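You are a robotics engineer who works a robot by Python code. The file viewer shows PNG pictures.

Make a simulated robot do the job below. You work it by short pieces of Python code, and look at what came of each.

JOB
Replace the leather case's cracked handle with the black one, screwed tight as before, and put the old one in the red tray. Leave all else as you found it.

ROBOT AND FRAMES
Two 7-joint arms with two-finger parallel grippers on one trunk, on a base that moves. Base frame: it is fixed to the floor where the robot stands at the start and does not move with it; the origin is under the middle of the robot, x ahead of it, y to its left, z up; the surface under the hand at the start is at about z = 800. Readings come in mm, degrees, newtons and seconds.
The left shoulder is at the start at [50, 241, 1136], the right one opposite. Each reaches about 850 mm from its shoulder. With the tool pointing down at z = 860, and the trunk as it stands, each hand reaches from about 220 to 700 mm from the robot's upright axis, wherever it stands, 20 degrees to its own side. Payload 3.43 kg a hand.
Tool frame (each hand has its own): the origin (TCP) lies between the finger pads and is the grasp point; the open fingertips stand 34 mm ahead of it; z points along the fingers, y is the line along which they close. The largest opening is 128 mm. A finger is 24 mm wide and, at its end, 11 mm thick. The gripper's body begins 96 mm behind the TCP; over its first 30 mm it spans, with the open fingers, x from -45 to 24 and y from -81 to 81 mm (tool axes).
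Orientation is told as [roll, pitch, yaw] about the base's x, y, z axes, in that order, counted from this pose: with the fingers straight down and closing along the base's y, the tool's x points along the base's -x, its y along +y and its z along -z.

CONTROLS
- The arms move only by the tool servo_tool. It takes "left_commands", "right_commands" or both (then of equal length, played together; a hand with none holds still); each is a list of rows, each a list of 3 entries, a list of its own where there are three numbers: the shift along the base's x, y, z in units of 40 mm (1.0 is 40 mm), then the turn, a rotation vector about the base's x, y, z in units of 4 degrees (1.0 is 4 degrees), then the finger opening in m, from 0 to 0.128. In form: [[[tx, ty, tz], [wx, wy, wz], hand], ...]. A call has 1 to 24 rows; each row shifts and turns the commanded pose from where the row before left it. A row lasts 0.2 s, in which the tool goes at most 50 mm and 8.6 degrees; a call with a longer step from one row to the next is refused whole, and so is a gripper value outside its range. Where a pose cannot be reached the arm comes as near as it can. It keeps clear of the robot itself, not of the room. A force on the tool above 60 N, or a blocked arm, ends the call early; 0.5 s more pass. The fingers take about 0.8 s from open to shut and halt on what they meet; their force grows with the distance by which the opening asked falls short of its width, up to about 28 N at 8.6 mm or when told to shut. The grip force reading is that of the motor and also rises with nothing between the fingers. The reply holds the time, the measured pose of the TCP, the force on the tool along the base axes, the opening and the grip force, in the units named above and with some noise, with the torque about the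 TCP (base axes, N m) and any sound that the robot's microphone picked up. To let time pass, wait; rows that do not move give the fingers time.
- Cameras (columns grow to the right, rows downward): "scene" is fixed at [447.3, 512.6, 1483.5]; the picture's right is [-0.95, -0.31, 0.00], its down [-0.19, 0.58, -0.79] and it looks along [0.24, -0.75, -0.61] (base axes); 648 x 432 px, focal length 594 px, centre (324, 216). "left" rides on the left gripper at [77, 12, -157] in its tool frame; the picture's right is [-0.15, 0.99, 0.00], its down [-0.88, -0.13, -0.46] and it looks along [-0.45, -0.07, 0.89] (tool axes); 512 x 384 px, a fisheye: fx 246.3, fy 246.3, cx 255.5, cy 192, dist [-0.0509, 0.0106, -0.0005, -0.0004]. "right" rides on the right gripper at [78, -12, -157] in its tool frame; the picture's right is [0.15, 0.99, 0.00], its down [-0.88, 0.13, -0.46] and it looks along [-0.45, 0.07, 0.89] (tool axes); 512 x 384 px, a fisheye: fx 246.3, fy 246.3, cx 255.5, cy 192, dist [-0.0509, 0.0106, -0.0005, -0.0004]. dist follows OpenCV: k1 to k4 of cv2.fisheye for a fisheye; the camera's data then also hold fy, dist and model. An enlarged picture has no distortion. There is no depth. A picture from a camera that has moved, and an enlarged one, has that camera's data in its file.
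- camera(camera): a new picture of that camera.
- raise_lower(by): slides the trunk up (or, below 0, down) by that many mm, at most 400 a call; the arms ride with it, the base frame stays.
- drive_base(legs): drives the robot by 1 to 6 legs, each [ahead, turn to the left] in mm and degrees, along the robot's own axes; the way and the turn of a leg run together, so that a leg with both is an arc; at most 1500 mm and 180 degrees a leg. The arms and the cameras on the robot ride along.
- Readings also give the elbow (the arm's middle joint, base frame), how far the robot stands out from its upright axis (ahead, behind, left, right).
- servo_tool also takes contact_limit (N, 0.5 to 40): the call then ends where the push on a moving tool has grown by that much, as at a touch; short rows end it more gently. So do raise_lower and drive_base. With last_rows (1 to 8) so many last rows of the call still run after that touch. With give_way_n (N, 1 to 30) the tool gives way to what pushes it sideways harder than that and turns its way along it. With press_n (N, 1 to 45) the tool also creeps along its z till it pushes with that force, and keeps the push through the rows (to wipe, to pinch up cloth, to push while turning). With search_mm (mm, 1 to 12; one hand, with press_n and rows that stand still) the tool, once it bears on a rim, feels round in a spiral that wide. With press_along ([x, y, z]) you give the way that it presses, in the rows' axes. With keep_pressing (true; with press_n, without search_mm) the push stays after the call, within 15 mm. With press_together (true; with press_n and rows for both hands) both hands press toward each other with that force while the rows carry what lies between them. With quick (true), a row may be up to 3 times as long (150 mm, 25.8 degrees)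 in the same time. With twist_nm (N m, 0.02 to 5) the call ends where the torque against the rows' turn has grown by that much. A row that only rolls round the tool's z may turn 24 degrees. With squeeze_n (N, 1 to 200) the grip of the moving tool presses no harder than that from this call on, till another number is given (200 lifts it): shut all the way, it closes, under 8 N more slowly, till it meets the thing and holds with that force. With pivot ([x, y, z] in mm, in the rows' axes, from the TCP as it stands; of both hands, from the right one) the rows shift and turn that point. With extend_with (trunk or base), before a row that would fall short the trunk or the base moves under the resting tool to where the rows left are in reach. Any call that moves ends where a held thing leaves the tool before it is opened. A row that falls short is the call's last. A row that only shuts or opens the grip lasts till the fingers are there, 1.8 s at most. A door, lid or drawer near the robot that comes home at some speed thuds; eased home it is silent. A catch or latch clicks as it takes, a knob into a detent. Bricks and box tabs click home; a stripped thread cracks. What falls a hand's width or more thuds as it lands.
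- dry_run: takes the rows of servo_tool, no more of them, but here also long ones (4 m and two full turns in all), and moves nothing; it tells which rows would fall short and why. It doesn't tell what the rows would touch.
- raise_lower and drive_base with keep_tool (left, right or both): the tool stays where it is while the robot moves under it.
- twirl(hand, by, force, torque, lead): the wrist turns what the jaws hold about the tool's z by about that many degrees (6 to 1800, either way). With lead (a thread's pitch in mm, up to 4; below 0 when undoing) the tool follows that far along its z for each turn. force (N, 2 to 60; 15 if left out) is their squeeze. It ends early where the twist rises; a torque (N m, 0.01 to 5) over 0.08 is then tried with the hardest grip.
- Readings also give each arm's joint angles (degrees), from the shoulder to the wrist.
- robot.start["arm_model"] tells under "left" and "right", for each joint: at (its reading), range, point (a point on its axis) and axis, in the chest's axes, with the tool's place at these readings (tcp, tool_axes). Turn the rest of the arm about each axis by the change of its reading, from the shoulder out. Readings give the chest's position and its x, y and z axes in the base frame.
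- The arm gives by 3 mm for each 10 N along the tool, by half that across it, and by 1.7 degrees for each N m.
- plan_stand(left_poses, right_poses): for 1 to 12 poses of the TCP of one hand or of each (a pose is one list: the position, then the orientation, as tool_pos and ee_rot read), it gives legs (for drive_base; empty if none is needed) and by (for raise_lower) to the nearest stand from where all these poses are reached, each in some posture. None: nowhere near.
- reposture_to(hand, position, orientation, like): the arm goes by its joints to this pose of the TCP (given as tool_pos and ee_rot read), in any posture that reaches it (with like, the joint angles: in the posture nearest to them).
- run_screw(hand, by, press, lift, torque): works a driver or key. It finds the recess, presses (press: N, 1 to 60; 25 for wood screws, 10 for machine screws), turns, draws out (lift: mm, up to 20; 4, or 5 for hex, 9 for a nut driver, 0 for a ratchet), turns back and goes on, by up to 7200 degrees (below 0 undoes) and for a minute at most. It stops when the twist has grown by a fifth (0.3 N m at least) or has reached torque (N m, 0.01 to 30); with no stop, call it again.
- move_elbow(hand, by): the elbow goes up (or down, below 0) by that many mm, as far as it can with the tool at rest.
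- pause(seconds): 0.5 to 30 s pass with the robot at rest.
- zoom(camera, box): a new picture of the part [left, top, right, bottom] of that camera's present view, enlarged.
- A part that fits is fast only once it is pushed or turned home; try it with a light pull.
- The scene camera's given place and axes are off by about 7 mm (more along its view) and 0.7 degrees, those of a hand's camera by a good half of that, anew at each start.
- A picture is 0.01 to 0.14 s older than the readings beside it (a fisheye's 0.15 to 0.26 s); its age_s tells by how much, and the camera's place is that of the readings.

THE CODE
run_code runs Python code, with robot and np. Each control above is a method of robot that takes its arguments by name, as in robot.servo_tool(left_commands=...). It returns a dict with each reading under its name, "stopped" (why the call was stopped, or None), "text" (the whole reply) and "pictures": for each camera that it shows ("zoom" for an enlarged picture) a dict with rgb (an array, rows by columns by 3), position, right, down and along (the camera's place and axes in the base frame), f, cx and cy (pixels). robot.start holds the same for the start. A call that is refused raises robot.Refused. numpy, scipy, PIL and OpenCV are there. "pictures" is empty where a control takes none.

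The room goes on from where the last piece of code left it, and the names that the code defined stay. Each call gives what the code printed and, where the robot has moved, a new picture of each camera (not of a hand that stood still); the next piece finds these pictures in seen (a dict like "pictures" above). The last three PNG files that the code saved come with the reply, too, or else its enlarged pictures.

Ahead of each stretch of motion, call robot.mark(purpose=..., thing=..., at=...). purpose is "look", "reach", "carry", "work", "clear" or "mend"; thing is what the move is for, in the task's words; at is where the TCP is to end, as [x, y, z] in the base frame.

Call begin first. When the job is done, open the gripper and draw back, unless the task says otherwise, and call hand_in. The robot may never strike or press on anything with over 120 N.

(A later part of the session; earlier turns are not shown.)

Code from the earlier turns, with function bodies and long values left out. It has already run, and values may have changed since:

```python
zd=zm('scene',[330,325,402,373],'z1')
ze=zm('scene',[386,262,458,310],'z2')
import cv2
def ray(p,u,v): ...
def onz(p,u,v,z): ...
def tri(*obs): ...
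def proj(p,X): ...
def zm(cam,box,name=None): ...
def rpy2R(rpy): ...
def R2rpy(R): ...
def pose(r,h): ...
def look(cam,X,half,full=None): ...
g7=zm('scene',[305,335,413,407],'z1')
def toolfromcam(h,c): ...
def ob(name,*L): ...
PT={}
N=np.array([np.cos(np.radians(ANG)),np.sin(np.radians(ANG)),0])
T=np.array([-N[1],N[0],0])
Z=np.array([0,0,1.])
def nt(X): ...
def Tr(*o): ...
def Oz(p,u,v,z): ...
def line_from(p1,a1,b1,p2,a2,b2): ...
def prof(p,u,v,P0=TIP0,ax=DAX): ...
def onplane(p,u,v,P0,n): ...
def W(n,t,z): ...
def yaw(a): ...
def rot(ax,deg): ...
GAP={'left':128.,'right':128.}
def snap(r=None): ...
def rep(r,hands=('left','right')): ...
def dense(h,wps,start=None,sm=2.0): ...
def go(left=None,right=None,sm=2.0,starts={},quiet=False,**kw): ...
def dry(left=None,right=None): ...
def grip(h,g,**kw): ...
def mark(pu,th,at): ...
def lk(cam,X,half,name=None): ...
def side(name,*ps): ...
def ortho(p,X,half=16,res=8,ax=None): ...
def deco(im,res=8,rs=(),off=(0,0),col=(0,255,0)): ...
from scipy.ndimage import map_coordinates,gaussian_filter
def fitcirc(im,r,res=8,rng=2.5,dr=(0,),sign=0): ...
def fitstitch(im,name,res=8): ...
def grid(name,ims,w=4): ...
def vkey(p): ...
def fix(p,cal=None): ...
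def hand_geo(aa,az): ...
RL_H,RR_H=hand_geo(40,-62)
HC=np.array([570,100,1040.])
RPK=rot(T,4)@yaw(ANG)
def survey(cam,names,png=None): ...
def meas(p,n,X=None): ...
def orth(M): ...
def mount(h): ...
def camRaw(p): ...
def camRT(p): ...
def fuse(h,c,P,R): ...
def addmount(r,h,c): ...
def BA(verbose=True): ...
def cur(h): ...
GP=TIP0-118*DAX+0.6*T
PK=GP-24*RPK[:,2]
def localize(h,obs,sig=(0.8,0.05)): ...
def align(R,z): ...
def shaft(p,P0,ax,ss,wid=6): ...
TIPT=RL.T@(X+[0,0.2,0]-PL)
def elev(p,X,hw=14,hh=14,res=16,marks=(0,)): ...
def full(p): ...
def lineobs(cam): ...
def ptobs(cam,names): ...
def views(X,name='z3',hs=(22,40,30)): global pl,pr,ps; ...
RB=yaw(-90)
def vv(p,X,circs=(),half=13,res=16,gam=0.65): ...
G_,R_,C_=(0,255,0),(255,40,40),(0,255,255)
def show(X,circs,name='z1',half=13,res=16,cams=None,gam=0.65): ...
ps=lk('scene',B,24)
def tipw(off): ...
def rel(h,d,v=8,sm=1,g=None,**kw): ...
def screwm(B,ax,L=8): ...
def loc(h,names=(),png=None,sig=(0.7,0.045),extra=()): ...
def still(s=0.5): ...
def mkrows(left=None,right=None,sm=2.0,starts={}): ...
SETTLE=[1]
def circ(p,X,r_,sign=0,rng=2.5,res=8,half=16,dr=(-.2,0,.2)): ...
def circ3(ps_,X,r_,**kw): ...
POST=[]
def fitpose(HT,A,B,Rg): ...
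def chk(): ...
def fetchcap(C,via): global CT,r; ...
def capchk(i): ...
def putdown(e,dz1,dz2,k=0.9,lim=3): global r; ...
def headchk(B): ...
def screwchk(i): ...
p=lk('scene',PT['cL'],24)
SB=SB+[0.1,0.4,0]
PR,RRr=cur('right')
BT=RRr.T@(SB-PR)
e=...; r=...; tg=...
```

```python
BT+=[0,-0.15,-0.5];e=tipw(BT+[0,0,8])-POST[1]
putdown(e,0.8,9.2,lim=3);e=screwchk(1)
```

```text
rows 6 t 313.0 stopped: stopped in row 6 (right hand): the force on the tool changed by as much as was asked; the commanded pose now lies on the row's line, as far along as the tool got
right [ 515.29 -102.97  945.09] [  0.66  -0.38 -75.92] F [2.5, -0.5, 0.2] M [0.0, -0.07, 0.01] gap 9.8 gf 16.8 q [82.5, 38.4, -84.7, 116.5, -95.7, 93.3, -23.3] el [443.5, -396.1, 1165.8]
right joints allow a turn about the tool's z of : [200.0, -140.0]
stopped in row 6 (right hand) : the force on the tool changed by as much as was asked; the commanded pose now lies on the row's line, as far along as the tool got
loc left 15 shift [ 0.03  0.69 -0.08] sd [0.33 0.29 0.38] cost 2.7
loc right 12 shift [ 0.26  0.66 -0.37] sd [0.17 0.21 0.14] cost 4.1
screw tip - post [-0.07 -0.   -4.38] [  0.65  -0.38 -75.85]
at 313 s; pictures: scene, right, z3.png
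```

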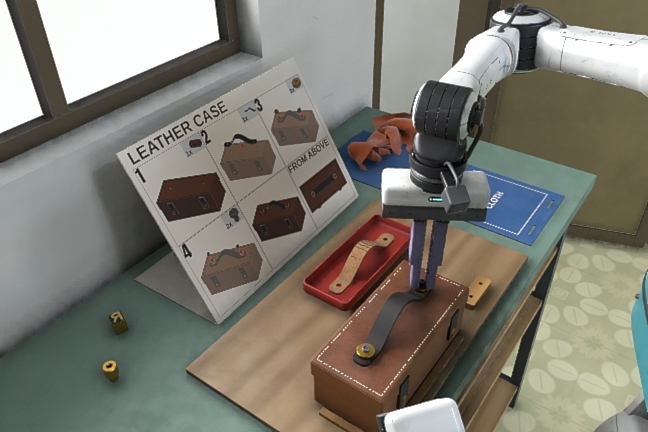

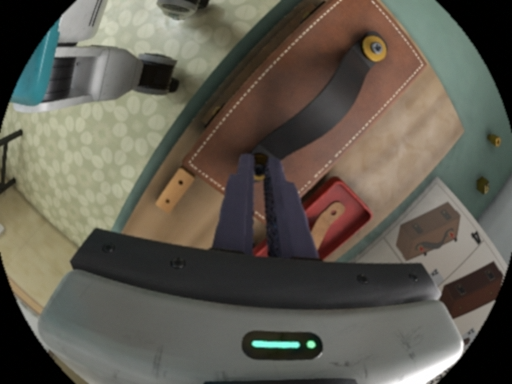

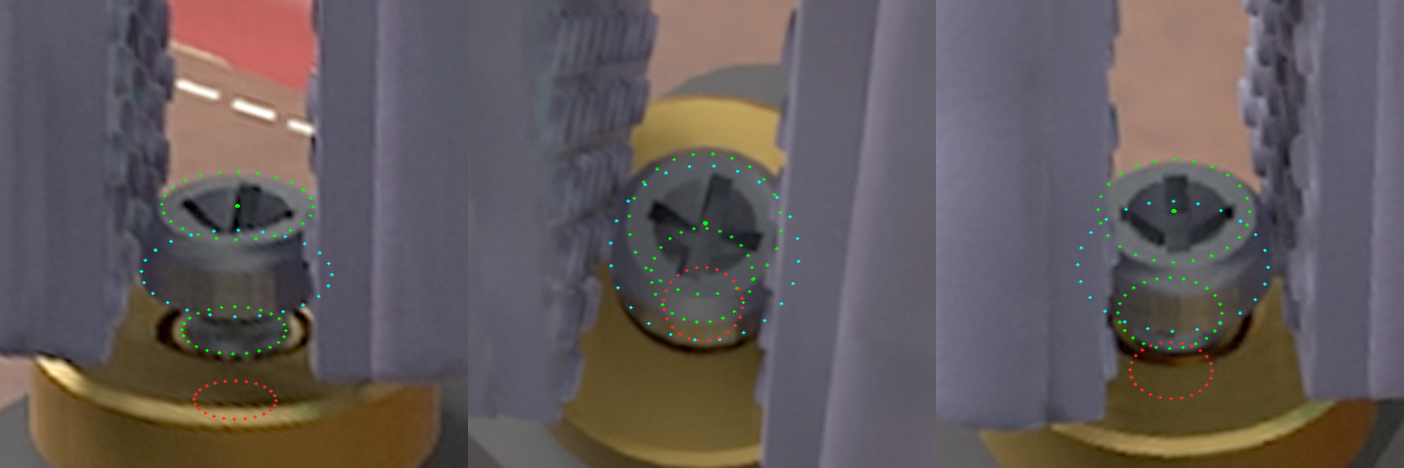

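```python
mark('work','right screw',cur('right')[0]-[0,0,2])
r=robot.servo_tool(right_commands=[[[0.4/40,0,-0.6/40],[0,0,0],0.005]],squeeze_n=200);snap(r);rep(r,['right'])
r=robot.twirl(hand='right',by=760,force=15,lead=0.9);snap(r);rep(r,['right']);GAP['right']=r['right_finger_gap']
e=screwchk(1)
```

```text
t 313.4 stopped: None
right [ 515.57 -102.21  944.67] [  0.6   -0.32 -75.79] F [2.8, 0.4, 0.6] M [0.04, -0.06, 0.01] gap 9.8 gf 16.4 q [82.5, 38.4, -84.7, 116.5, -95.7, 93.3, -23.3] el [443.5, -396.1, 1165.8]
right joints allow a turn about the tool's z of : [200.0, -140.0]
t 344.0 stopped: None
right [ 514.68 -102.9   941.71] [   0.59   -0.01 -116.27] F [0.2, -0.4, -0.2] M [0.0, 0.01, 0.01] gap 17.7 gf 0.1 q [73.3, 37.1, -74.6, 116.4, -100.3, 100.5, 15.9] el [437.3, -390.6, 1126.3]
left_mean force : [-0.25, 0.03, -0.79]
right_mean force : [-0.67, -0.18, -0.33]
fingers rolled : 760.0
strokes : 6
loc left 13 shift [-0.05  0.6   0.02] sd [0.33 0.3  0.38] cost 4.5
 drop [475.18 178.74 896.11]
 drop [570.69  38.54 896.04]
loc right 7 shift [0.91 0.17 0.58] sd [0.18 0.27 0.24] cost 6.7
screw tip - post [-0.29 -0.43 -6.82] [   0.6    -0.   -116.21]
at 344 s; pictures: scene, right, z3.png
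```

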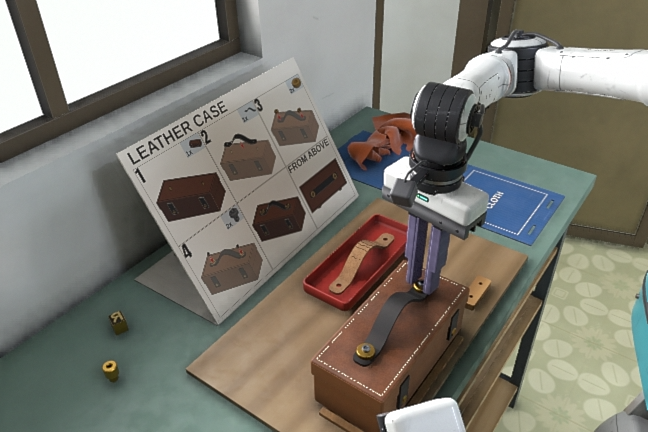

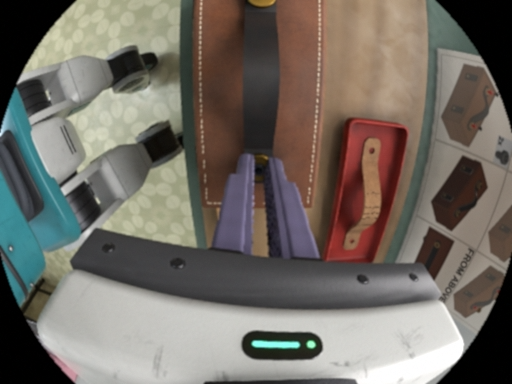

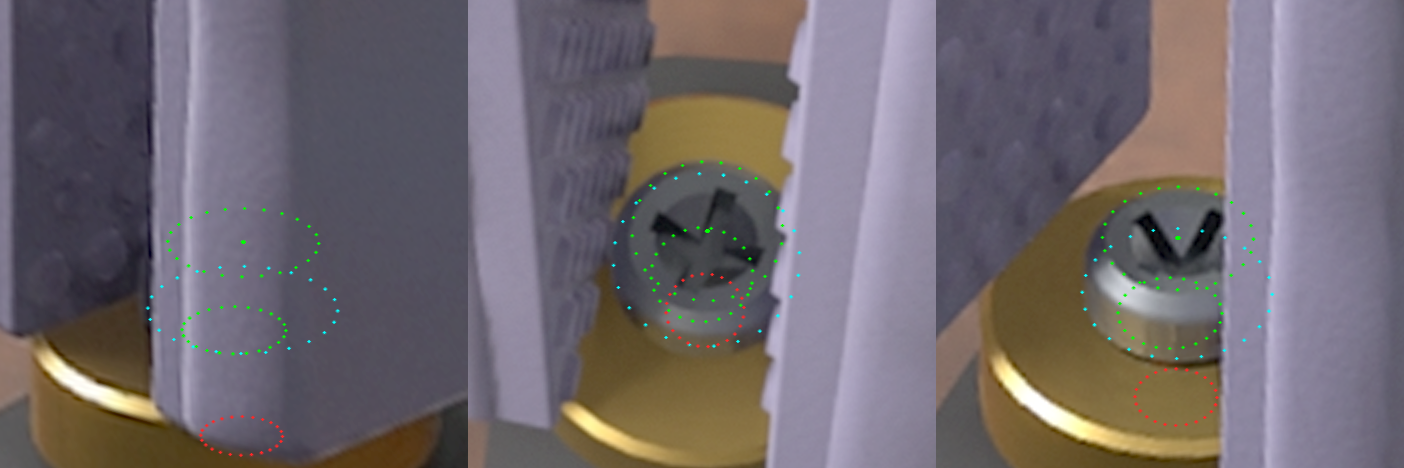

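```python
GAP['right']=17.7;PR,RRr=cur('right');Rv=yaw(95);tg=PT['cR']+[0,0,5.7+8]-Rv@TIPT
mark('carry','screwdriver to the right screw',tg)
SETTLE[0]=2
Lw=[dict(n=2),dict(p=[495,155,1125],R=hand_geo(14,-30)[0]),dict(p=tg+[4,20,50],R=Rv),dict(p=tg,v=18)]
Rw=[dict(p=PR+[0,0,22],v=14),dict(p=[545,-300,1040],R=yaw(-68),g=46),dict(p=[552,-343,1050],R=yaw(-25))]
r=go(left=Lw,right=Rw)
def tipchk(i):
    loc('left',['bL','bR']);loc('right',['bL','bR']);PL,RL=cur('left');X=PL+RL@TIPT;e=X-POST[i];print('tip-post',e,R2rpy(RL))
    views(POST[i]+[0,0,10],hs=(35,24,24));show(POST[i]+[0,0,10],[(X,RL[:,2],0.01,R_),(X-14*RL[:,2],RL[:,2],2.9,R_),(POST[i]+[0,0,5.3],Z,4.2,G_)],'z3',16,14);return e
e=tipchk(1)
side('z1',elev(ze,PT['cR']),elev(ps,PT['cR']))
```

```text
rows 20 t 348.1 stopped: None
left [ 515.32 -103.68 1092.23] [-0.21  0.03 94.68] F [0.5, 0.0, 0.1] M [0.0, -0.01, 0.01] gap 29.0 gf 28.2 q [106.0, -11.3, -83.7, 70.8, -76.3, 97.9, -4.6] el [448.7, 183.0, 1281.7]
right [ 551.49 -343.21 1049.77] [ -0.04   0.01 -24.86] F [0.7, -0.2, -0.2] M [-0.01, 0.04, 0.02] gap 46.0 gf 0.1 q [82.1, 69.8, -64.0, 106.8, -87.2, 108.6, -115.2] el [322.0, -507.4, 1189.8]
left_mean force : [-0.17, 0.04, -0.66]
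right_mean force : [-0.24, -0.38, 0.18]
left joints allow a turn about the tool's z of : [160.0, -180.0]
right joints allow a turn about the tool's z of : [280.0, -50.0]
loc left 12 shift [0.78 0.15 0.29] sd [0.28 0.26 0.29] cost 8.6
 drop [571.28 228.05 896.12]
loc right 14 shift [0.83 0.58 0.39] sd [0.28 0.28 0.33] cost 9.0
tip-post [ 0.86  0.43 12.39] [-0.2   0.   94.67]
at 348 s; pictures: scene, right, left, z3.png, z1.png
```

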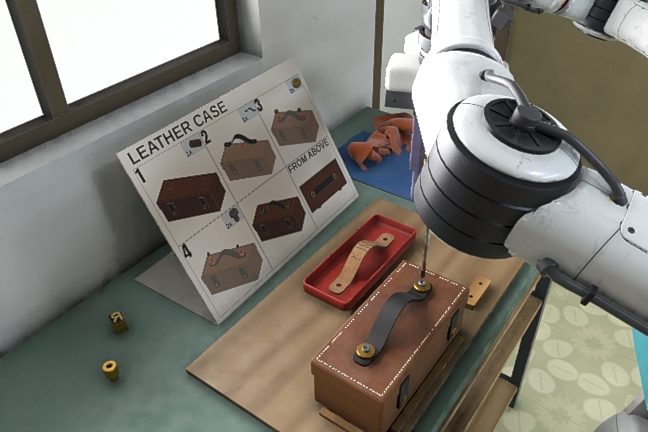

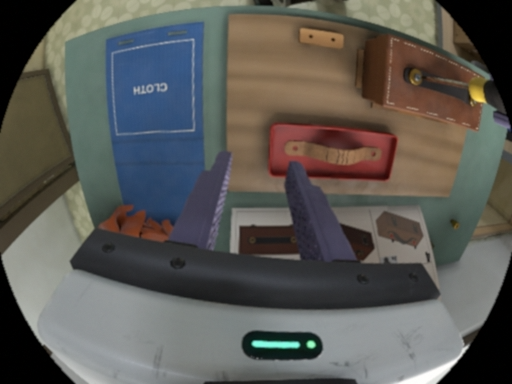

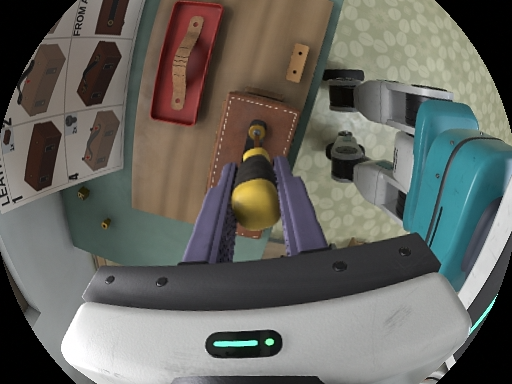

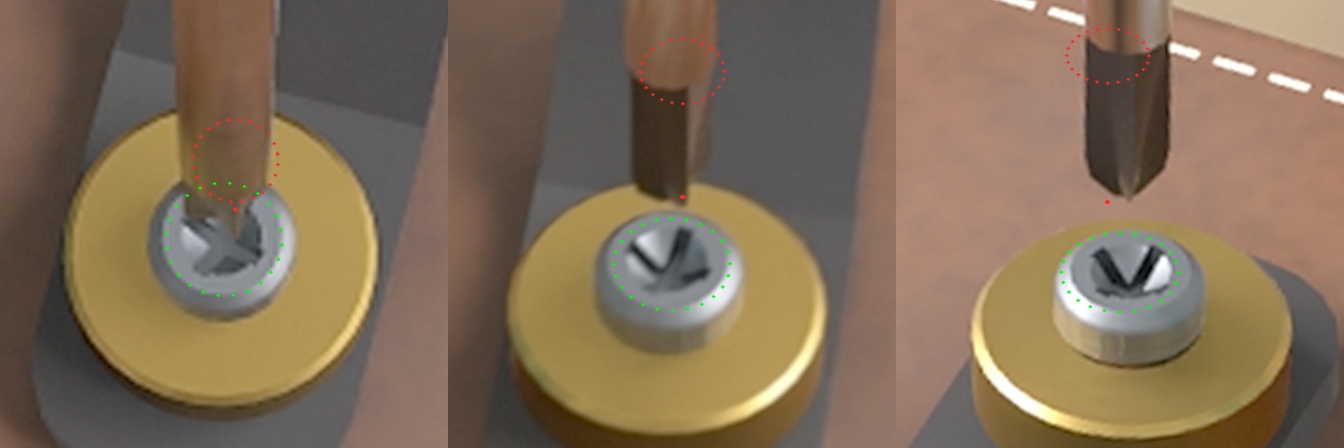

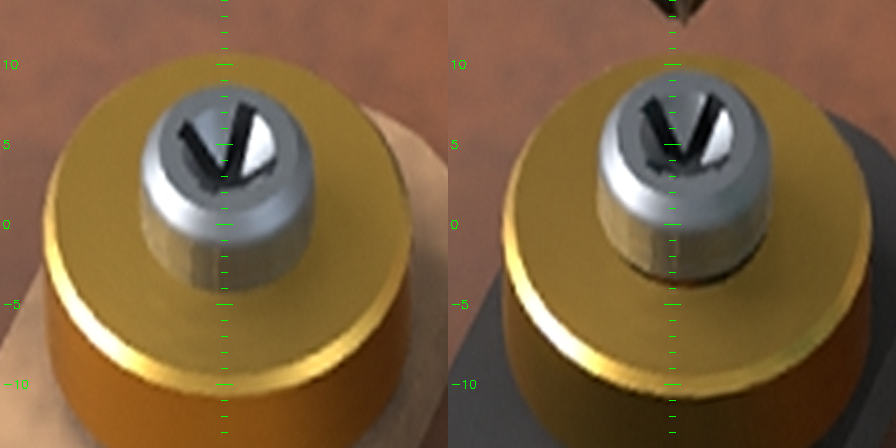

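```python
mark('work','right screw',cur('left')[0]-[0,0,10])
r=robot.run_screw(hand='left',by=720,press=14,lift=4);snap(r);rep(r,['left'])
X=PT['cR']+[0,0,8];pl=lk('left',X,35);ps=lk('scene',X,24);side('z3',pl,elev(ze,PT['cR']),elev(ps,PT['cR']))
```

```text
t 376.7 stopped: the twist has grown
left [ 516.   -104.51 1080.85] [  0.15   0.61 -30.52] F [-0.2, 0.5, -0.7] M [0.02, 0.02, -0.02] gap 29.0 gf 28.2 q [102.4, -11.8, -81.5, 70.6, -80.1, 100.0, -129.5] el [451.3, 182.9, 1264.1]
turned : 297.0
at 377 s; pictures: scene, left, z3.png
```

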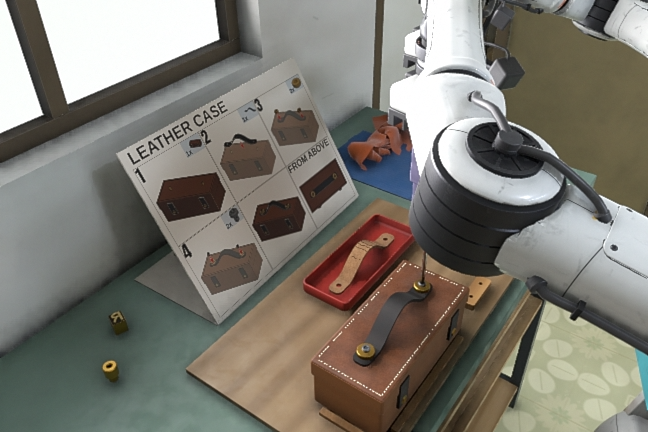

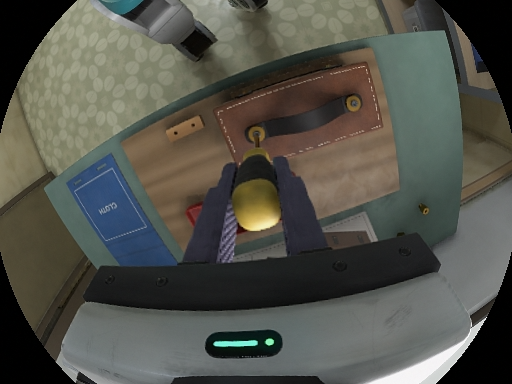

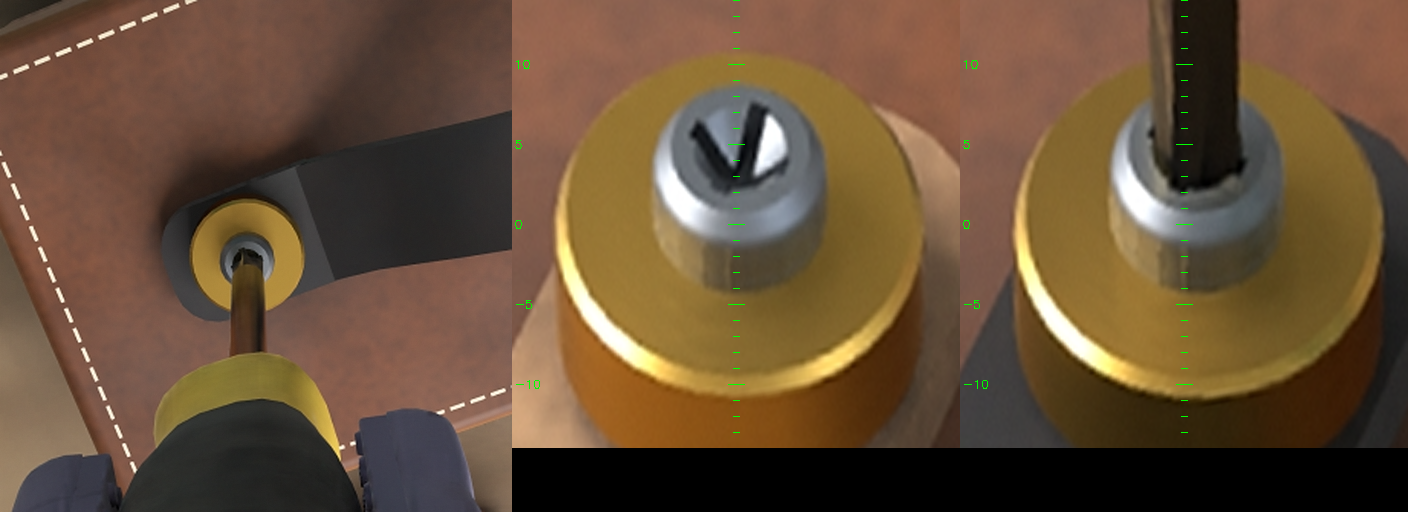

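```python
PL,RL=cur('left');TIPT=TIPT+[0,1.2,0.2];Rv=yaw(50);tg=POST[0]+[0.2,-0.2,5.4+7.5]-Rv@TIPT
mark('carry','screwdriver to the left screw',tg)
r=go(left=[dict(p=PL+[0,0,16],v=10),dict(p=PL+[5,16,48],R=yaw(-15),v=30),dict(p=tg+[-5,-16,38],R=Rv),dict(p=tg,v=16)])
e=tipchk(0)
p=lk('scene',PT['cR'],24);q=lk('left',PT['cR'],24);q2=lk('left',PT['cL'],24)
side('z1',elev(ze,PT['cR']),elev(p,PT['cR']),deco(ortho(q,PT['cR']+[0,0,4.6],14,16),16))
```

```text
rows 19 t 380.6 stopped: None
left [ 561.91   33.74 1093.17] [-0.19 -0.09 50.09] F [0.0, 0.2, 0.3] M [0.03, -0.01, -0.03] gap 29.0 gf 28.3 q [108.0, 12.0, -89.3, 85.0, -72.9, 95.7, -59.0] el [444.6, 307.5, 1293.3]
left_mean force : [-0.24, 0.06, -0.94]
right_mean force : [0.27, -0.47, 0.01]
left joints allow a turn about the tool's z of : [110.0, -260.0]
loc left 15 shift [-0.23  0.37  0.23] sd [0.27 0.29 0.23] cost 2.7
 drop [571.28 228.05 896.12]
loc right 14 shift [0.75 0.69 0.36] sd [0.28 0.28 0.33] cost 8.9
tip-post [ 0.94 -0.54 12.91] [-0.18 -0.09 50.16]
at 381 s; pictures: scene, left, z3.png, z1.png
```

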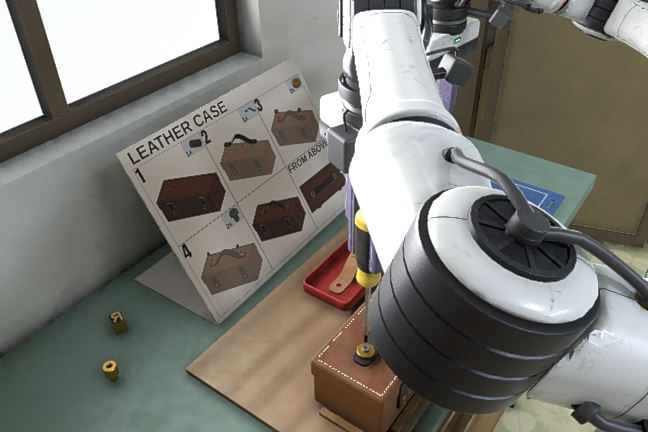

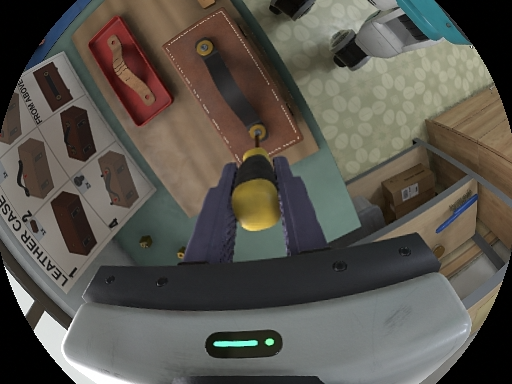

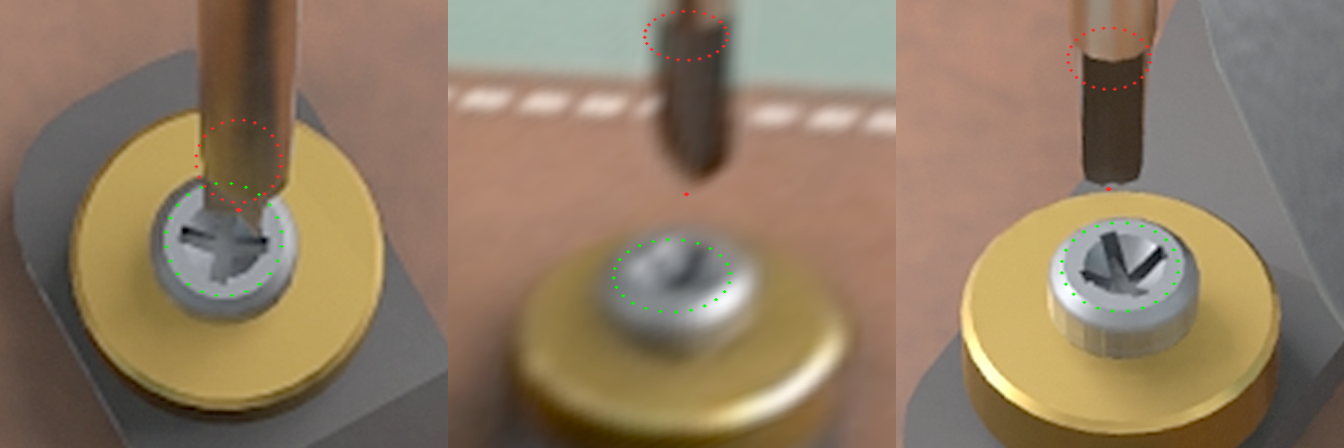

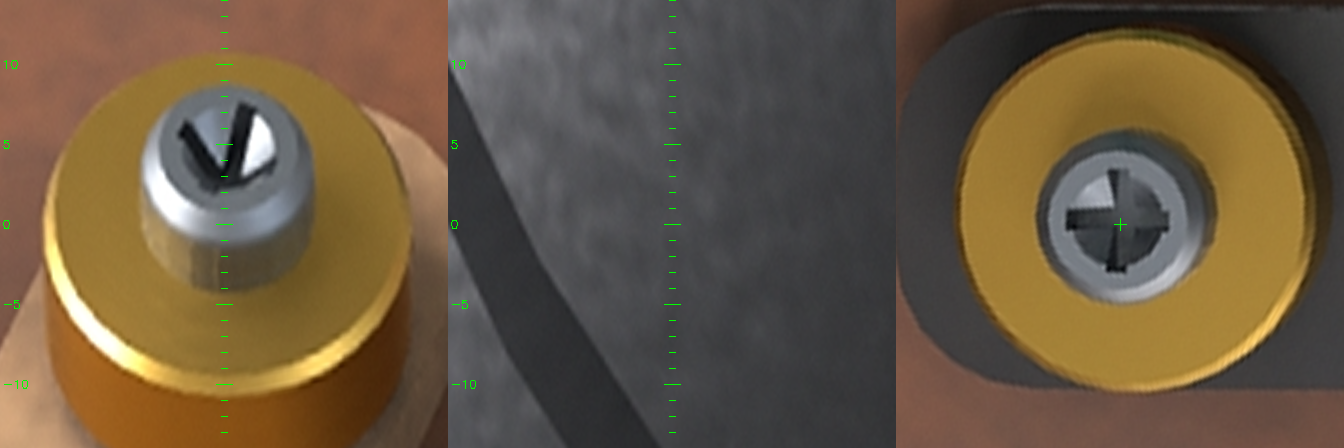

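```python
mark('work','left screw',cur('left')[0]-[1,-1,12])
SETTLE[0]=0
r=rel('left',np.array([-1.0,0.9,-2.5]),v=5,quiet=True)
r=robot.run_screw(hand='left',by=720,press=14,lift=4);snap(r);rep(r,['left'])
X=PT['cL']+[0,0,8];pl=lk('left',X,35);ps=lk('scene',X,24);side('z3',pl,elev(zd,PT['cL']),elev(ps,PT['cL']))
```

```text
t 418.5 stopped: the twist has grown
left [ 560.14   35.43 1081.69] [ -0.11   0.63 160.  ] F [0.4, 0.3, -0.4] M [0.01, -0.1, 0.01] gap 29.0 gf 28.0 q [111.0, 12.5, -95.1, 86.9, -70.1, 90.4, 50.5] el [438.5, 313.0, 1304.6]
turned : 228.0
at 418 s; pictures: scene, left, z3.png
```

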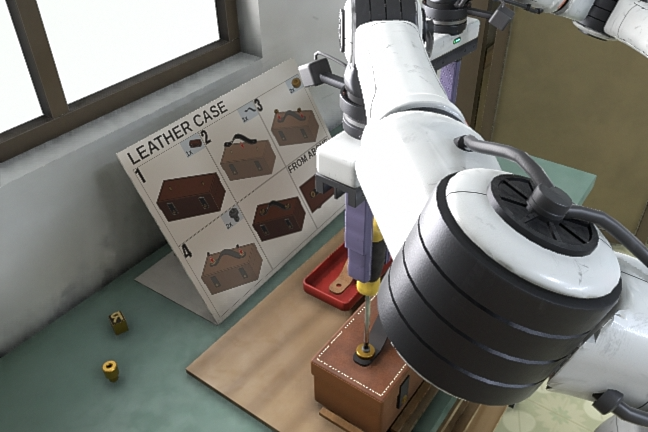

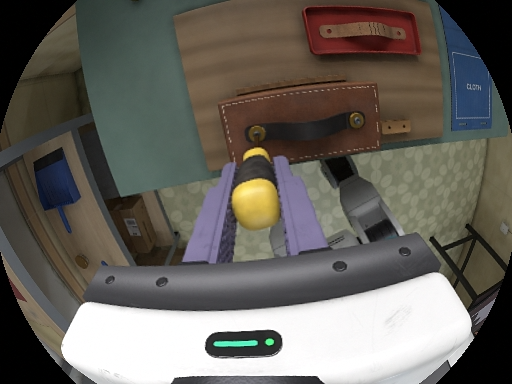

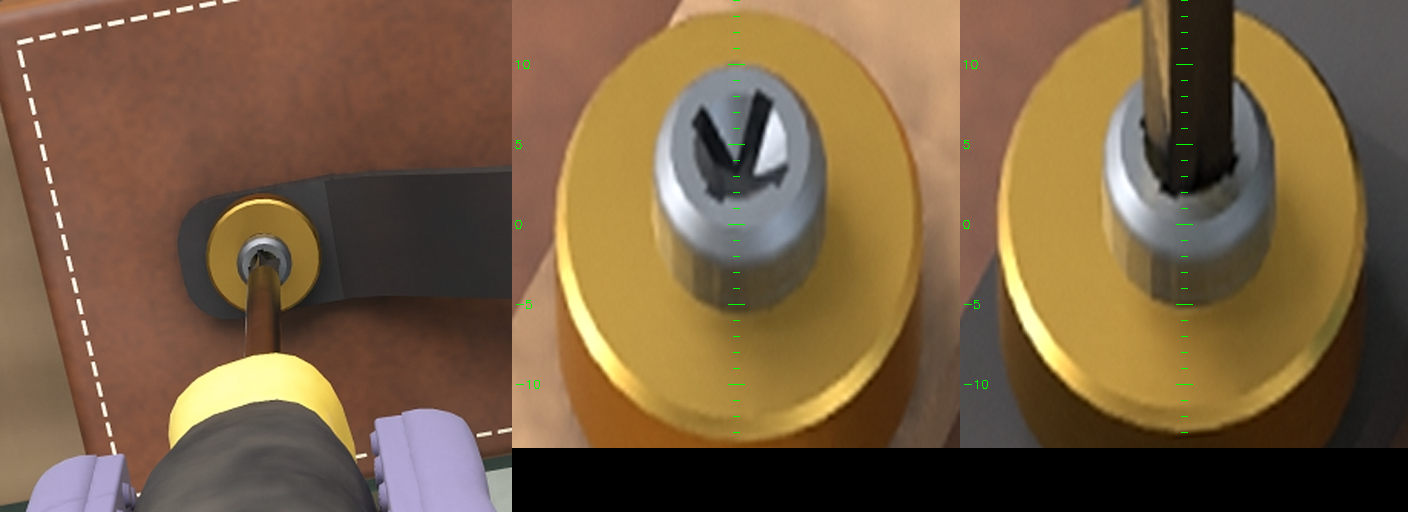

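```python
def shift(p0,p1,X,half,ax=None,mask=None,res=16):
    f=lambda p:gaussian_filter(ortho(p,X,half,res,ax=ax).astype(np.float32)[...,2],1.5)
    a,b=f(p0),f(p1);M=np.eye(2,3,dtype=np.float32)
    cc,M=cv2.findTransformECC(a,b,M,cv2.MOTION_TRANSLATION,(3,200,1e-6),mask,3);return M[:,2]/res,cc
n7=zm('scene',[305,335,413,407]);nd=zm('scene',[330,325,402,373])
for n in ('tFL','tNL'): print(n,'shift t,n',shift(g7,n7,PT[n],8))
print('mid',shift(g7,n7,(PT['tFL']+PT['tNL'])/2,6))
def headedge(p):
    im=ortho(p,PT['cL']+[0,0,0.5],10,20).astype(float);b=gaussian_filter(im[...,2]/im[...,0],1.5);return im,b
i0,b0=headedge(zd);i1,b1=headedge(nd)
side('z1',deco(i0.astype(np.uint8),20,(5.4,)),deco(i1.astype(np.uint8),20,(5.4,)))
```

```text
tFL shift t,n (array([-0.47,  0.21], dtype=float32), 0.9898775172231523)
tNL shift t,n (array([-0.11,  0.21], dtype=float32), 0.9954057321284508)
mid (array([-0.29,  0.22], dtype=float32), 0.9973551729417072)
code83:10: RuntimeWarning: invalid value encountered in divide
  im=ortho(p,PT['cL']+[0,0,0.5],10,20).astype(float);b=gaussian_filter(im[...,2]/im[...,0],1.5);return im,b
at 418 s; pictures: z1.png
```

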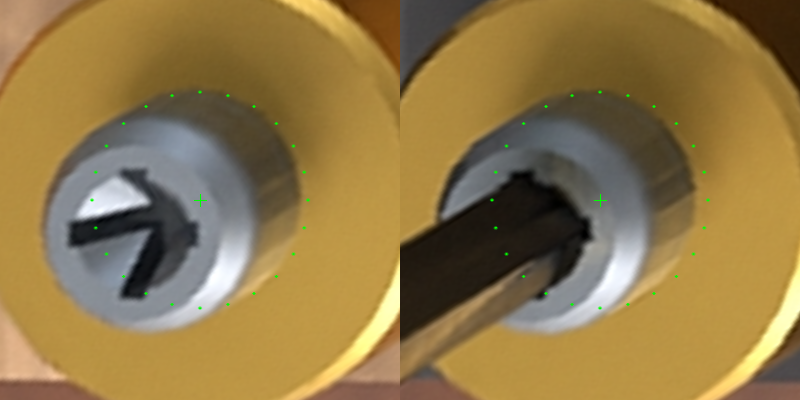

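```python
PL,RL=cur('left');tip=PL+RL@TIPT
tipH=HC+118*RL_H[:,2];tax=rot(Z,28)@[1,0,0]
Lw=[dict(p=PL+[0,0,16],v=10)]
for s in (.25,.5,.75,1):
    R=rot(tax,-40*s)@yaw(160-132*s);tp=(tip+[0,0,16])*(1-s)+tipH*s+[0,0,14*np.sin(np.pi*s)]
    Lw.append(dict(p=tp-R@TIPT,R=R,w=8.4))
PR_H=HC-24*RR_H[:,2]
Rw=[dict(n=7),dict(p=PR_H-130*RR_H[:,2]-[0,0,25],R=RR_H,v=30),dict(p=PR_H-42*RR_H[:,2],v=22)]
dry(left=Lw+[{},{},dict(p=Lw[-1]['p']-90*RL_H[:,2]),dict(p=[520,270,1150])],right=[{}]*4+Rw[1:]+[dict(p=PR_H),{},{},dict(p=PK+[0,4,110],R=RPK),dict(p=PK-[0,0,3])])
```

```text
every row is in reach
at 418 s; pictures: scene
```

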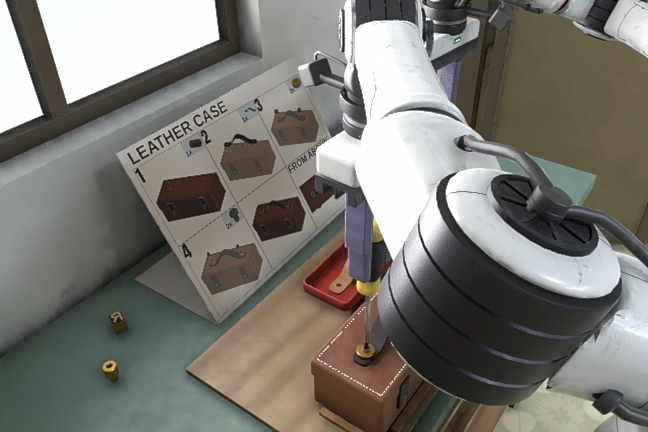

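```python
mark('carry','screwdriver',Lw[-1]['p'])
SETTLE[0]=0
r=go(left=Lw,right=[dict(n=6),dict(p=PR_H-130*RR_H[:,2]-[0,0,15],R=RR_H,v=30)])
PL,RL=cur('left');G=PL+RL@TIPT*(56/174.);PRg=G-24*RR_H[:,2];print(G,HC)
mark('reach','screwdriver',PRg)
SETTLE[0]=2
if not r['stopped']:
    r=go(right=[dict(p=PRg-55*RR_H[:,2],R=RR_H,v=30),dict(p=PRg,v=20)])
PL,RL=cur('left');PR,RRr=cur('right');print(RRr.T@(PL+RL@TIPT*(56/174.)-PR))
pr=lk('right',HC-20*RL_H[:,2],100);pl=lk('left',HC,80);side('z1',pr,pl)
```

```text
rows 20 t 422.9 stopped: None
left [ 551.94  128.74 1082.15] [-39.69  -0.29  28.43] F [0.3, -0.3, -1.3] M [0.03, 0.0, 0.0] gap 29.0 gf 28.1 q [88.5, 57.7, -75.0, 122.1, -83.8, 62.4, -89.6] el [322.6, 511.4, 1200.6]
right [ 625.85   -2.58 1124.55] [ -0.27  49.57 -62.17] F [0.1, -0.4, -0.4] M [0.0, 0.0, -0.04] gap 46.0 gf 0.0 q [86.9, 24.8, -67.6, 63.9, -53.9, 92.8, -69.0] el [476.8, -327.4, 1189.4]
left joints allow a turn about the tool's z of : [80.0, -260.0]
right joints allow a turn about the tool's z of : [270.0, -110.0]
[ 569.36   97.79 1038.99] [ 570.  100. 1040.]
rows 9 t 424.7 stopped: None
right [ 578.55   79.2  1054.09] [ -0.08  50.09 -62.05] F [-0.1, 0.0, 0.6] M [-0.03, 0.01, 0.0] gap 46.0 gf 0.0 q [78.9, 21.2, -70.9, 76.2, -59.5, 78.0, -63.1] el [478.5, -309.8, 1147.9]
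left_mean force : [0.05, 0.02, -0.68]
right_mean force : [0.0, 0.28, -0.24]
right joints allow a turn about the tool's z of : [280.0, -110.0]
[ 1.74  0.87 25.6 ]
at 425 s; pictures: scene, right, left, z1.png
```

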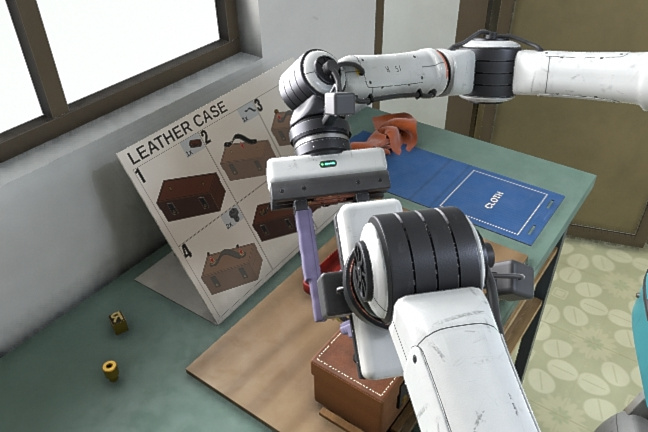

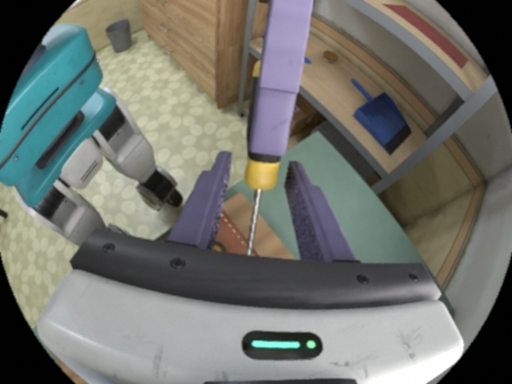

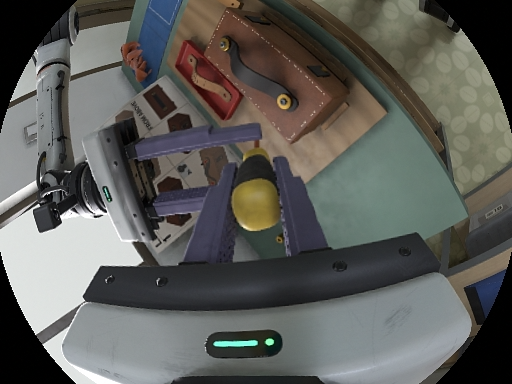

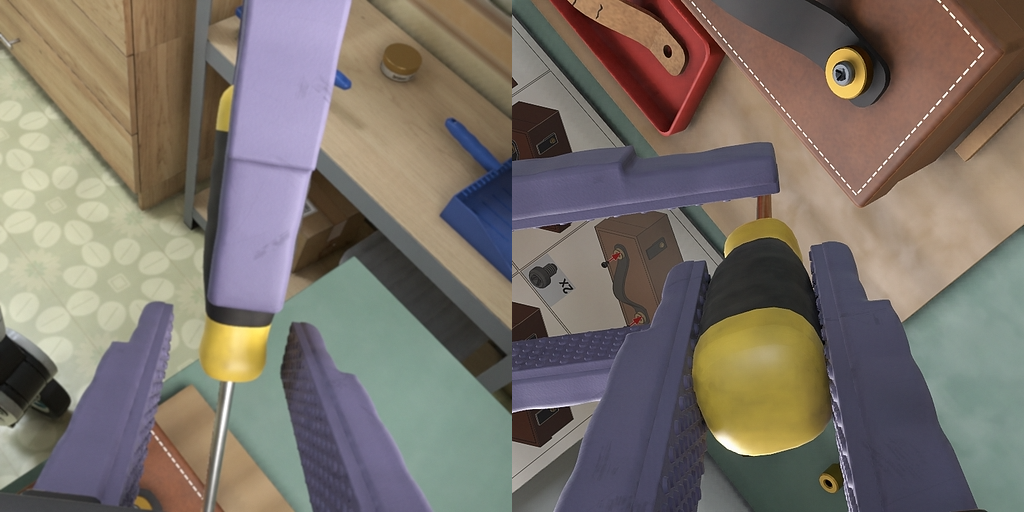

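```python
d=RRr@np.array([3.0,0.9,2.5])
r=robot.servo_tool(right_commands=[[list(map(float,d/40)),[0,0,0],0.046],[[0,0,0],[0,0,0],0.0]]);GAP['right']=0;snap(r);rep(r)
if 24<r['right_finger_gap']<30 and r['right_gripper_force']>20:
    mark('clear','screwdriver',cur('left')[0]-90*RL_H[:,2])
    r=grip('left',62)
pr=lk('right',HC-20*RL_H[:,2],100);pl=lk('left',HC,80);side('z1',pr,pl)
```

```text
t 425.8 stopped: None
left [ 551.94  128.95 1082.69] [-39.74  -0.14  28.46] F [-0.9, -0.4, -0.5] M [-0.06, 0.03, -0.05] gap 29.0 gf 28.0 q [88.4, 57.8, -74.9, 122.1, -83.6, 62.3, -89.7] el [322.6, 511.4, 1200.6]
right [ 578.18   82.74 1055.04] [ -0.05  50.3  -62.17] F [1.4, 0.8, 0.0] M [0.03, 0.0, -0.03] gap 26.4 gf 27.8 q [78.9, 20.8, -70.9, 76.1, -59.6, 77.7, -62.9] el [478.5, -308.2, 1149.2]
right joints allow a turn about the tool's z of : [280.0, -110.0]
t 426.6 stopped: None
left [ 554.15  129.91 1082.84] [-39.73  -0.12  28.5 ] F [-0.3, 0.8, 0.2] M [-0.01, 0.04, -0.02] gap 62.1 gf 0.0 q [88.4, 57.7, -74.9, 121.8, -83.5, 62.4, -89.9] el [322.6, 511.4, 1200.6]
left_mean force : [-0.72, -0.08, 0.18]
right_mean force : [0.89, 0.06, -0.33]
left joints allow a turn about the tool's z of : [80.0, -260.0]
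at 427 s; pictures: scene, right, left, z1.png
```

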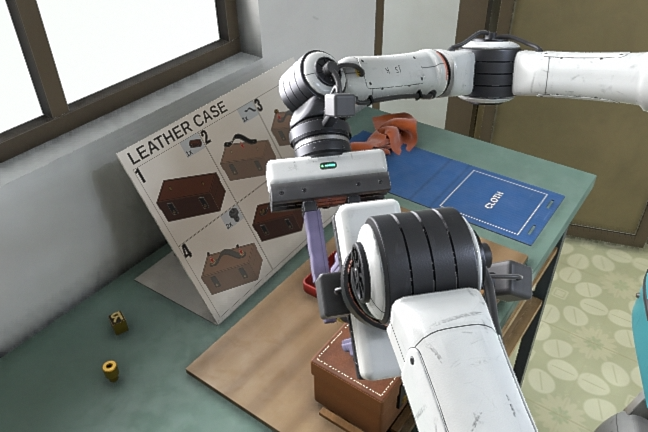

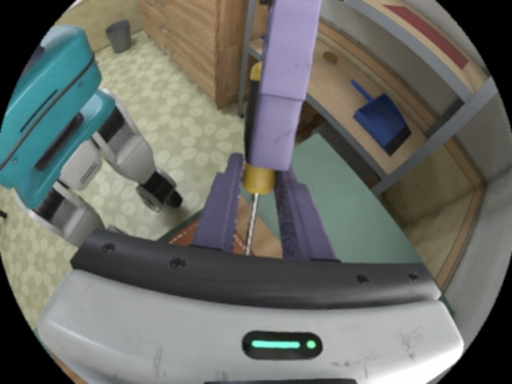

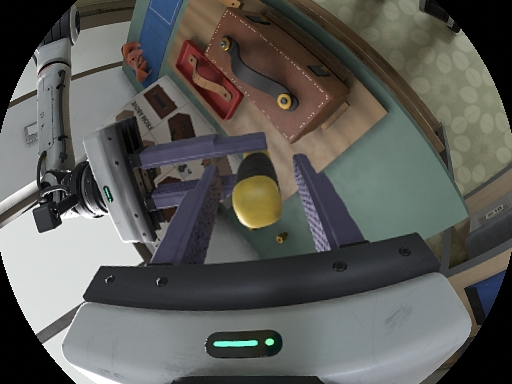

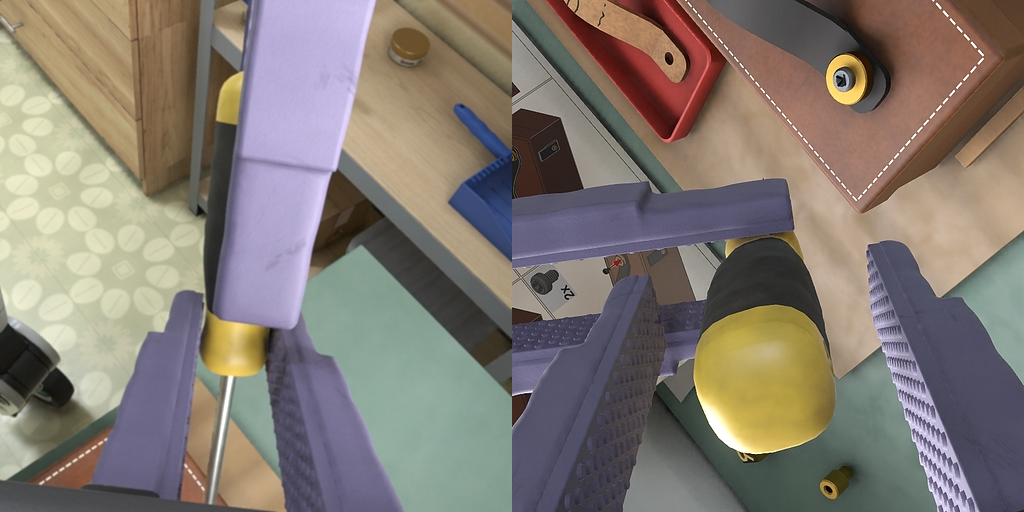

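```python
PL,RL=cur('left');tg=PK+1.5*N+1.0*T
mark('carry','screwdriver',tg)
SETTLE[0]=2
r=go(left=[dict(p=PL-100*RL[:,2],v=30),dict(p=[465,285,1070],v=30)],right=[dict(n=4.5),dict(p=tg+[1,4,112],R=RPK),dict(p=tg+[0,0,18],v=25)])
loc('right');PR,RRr=cur('right');print(nt(PR-tg))
pr=lk('right',GP,100);pl=lk('left',GP,50);side('z1',pr,pl)
```

```text
rows 21 t 430.9 stopped: None
left [ 463.45  283.96 1070.26] [-39.72  -0.12  28.47] F [0.2, -0.5, -0.3] M [0.02, 0.02, 0.03] gap 62.1 gf 0.1 q [83.1, 95.4, -71.8, 130.2, -61.9, 63.6, -122.5] el [127.5, 557.5, 1208.0]
right [666.51  87.63 865.13] [  0.26   4.19 -17.88] F [0.0, 0.2, 0.8] M [-0.02, -0.01, 0.01] gap 26.4 gf 27.2 q [80.6, -13.3, -94.6, 31.1, -88.7, 82.4, -114.5] el [468.1, -126.2, 1149.3]
left_mean force : [0.07, -0.31, -0.08]
right_mean force : [-0.06, 0.29, -0.02]
left joints allow a turn about the tool's z of : [50.0, -290.0]
right joints allow a turn about the tool's z of : [280.0, -50.0]
loc right 5 shift [-0.32  0.93 -0.3 ] sd [0.17 0.22 0.67] cost 1.8
[-0.7   1.18 17.48]
at 431 s; pictures: scene, right, left, z1.png
```

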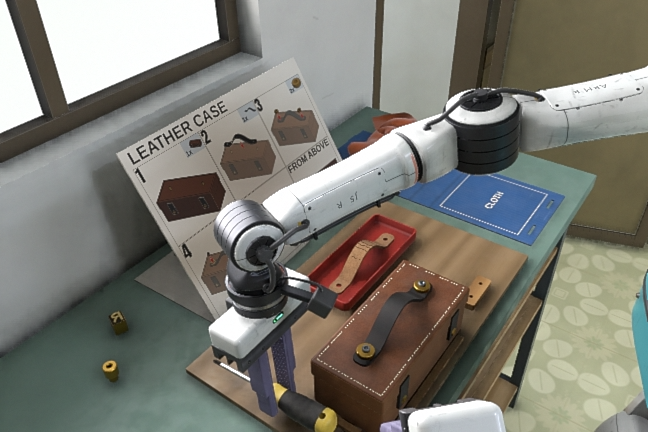

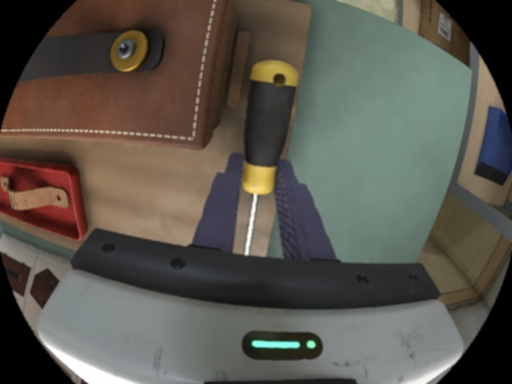

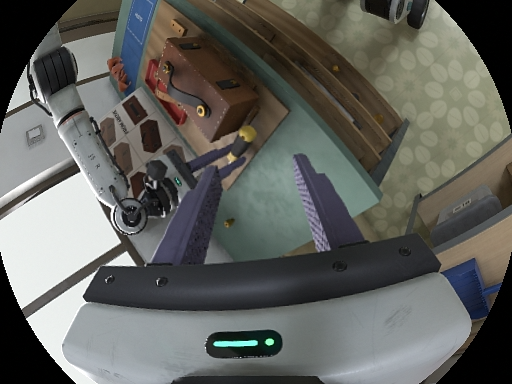

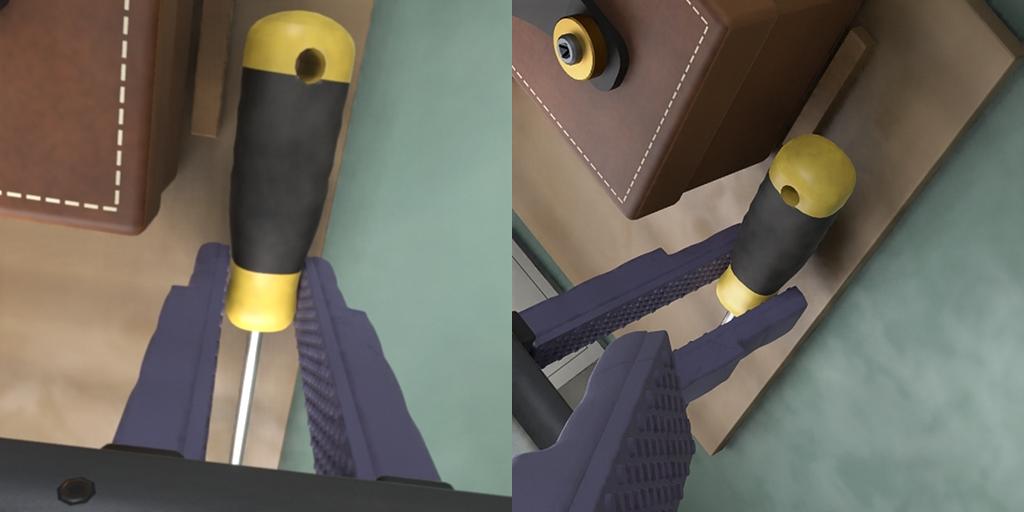

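```python
SETTLE[0]=0
r=go(right=[dict(p=tg+[0,0,4],v=5),dict(p=tg-[0,0,3],v=3)],sm=1,contact_limit=2.5)
print(nt(cur('right')[0]-tg))
if cur('right')[0][2]-tg[2]<4:
    mark('clear','screwdriver',tg+[0,0,130])
    r=grip('right',44)
pr=lk('right',GP,100);pl=lk('left',GP,50);side('z1',pr,pl)
```

```text
rows 7 t 432.9 stopped: stopped in row 7 (right hand): the force on the tool changed by as much as was asked; the commanded pose now lies on the row's line, as far along as the tool got
right [666.34  86.91 847.1 ] [  0.27   4.19 -17.9 ] F [0.0, 0.0, 1.0] M [-0.05, -0.02, 0.01] gap 26.4 gf 28.5 q [78.8, -14.3, -95.2, 28.5, -89.2, 81.0, -116.0] el [469.2, -121.2, 1138.7]
right joints allow a turn about the tool's z of : [290.0, -50.0]
stopped in row 7 (right hand) : the force on the tool changed by as much as was asked; the commanded pose now lies on the row's line, as far along as the tool got
[-0.02 -0.38 -0.23]
t 433.6 stopped: None
right [666.3   86.96 847.06] [  0.28   4.19 -17.9 ] F [0.3, -0.1, 1.2] M [-0.01, 0.0, -0.01] gap 44.9 gf 0.0 q [78.8, -14.3, -95.2, 28.5, -89.2, 80.9, -115.9] el [464.3, -121.7, 1138.3]
left_mean force : [0.5, 0.09, 0.01]
right_mean force : [0.16, -0.25, -0.03]
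right joints allow a turn about the tool's z of : [290.0, -50.0]
at 434 s; pictures: scene, right, z1.png
```

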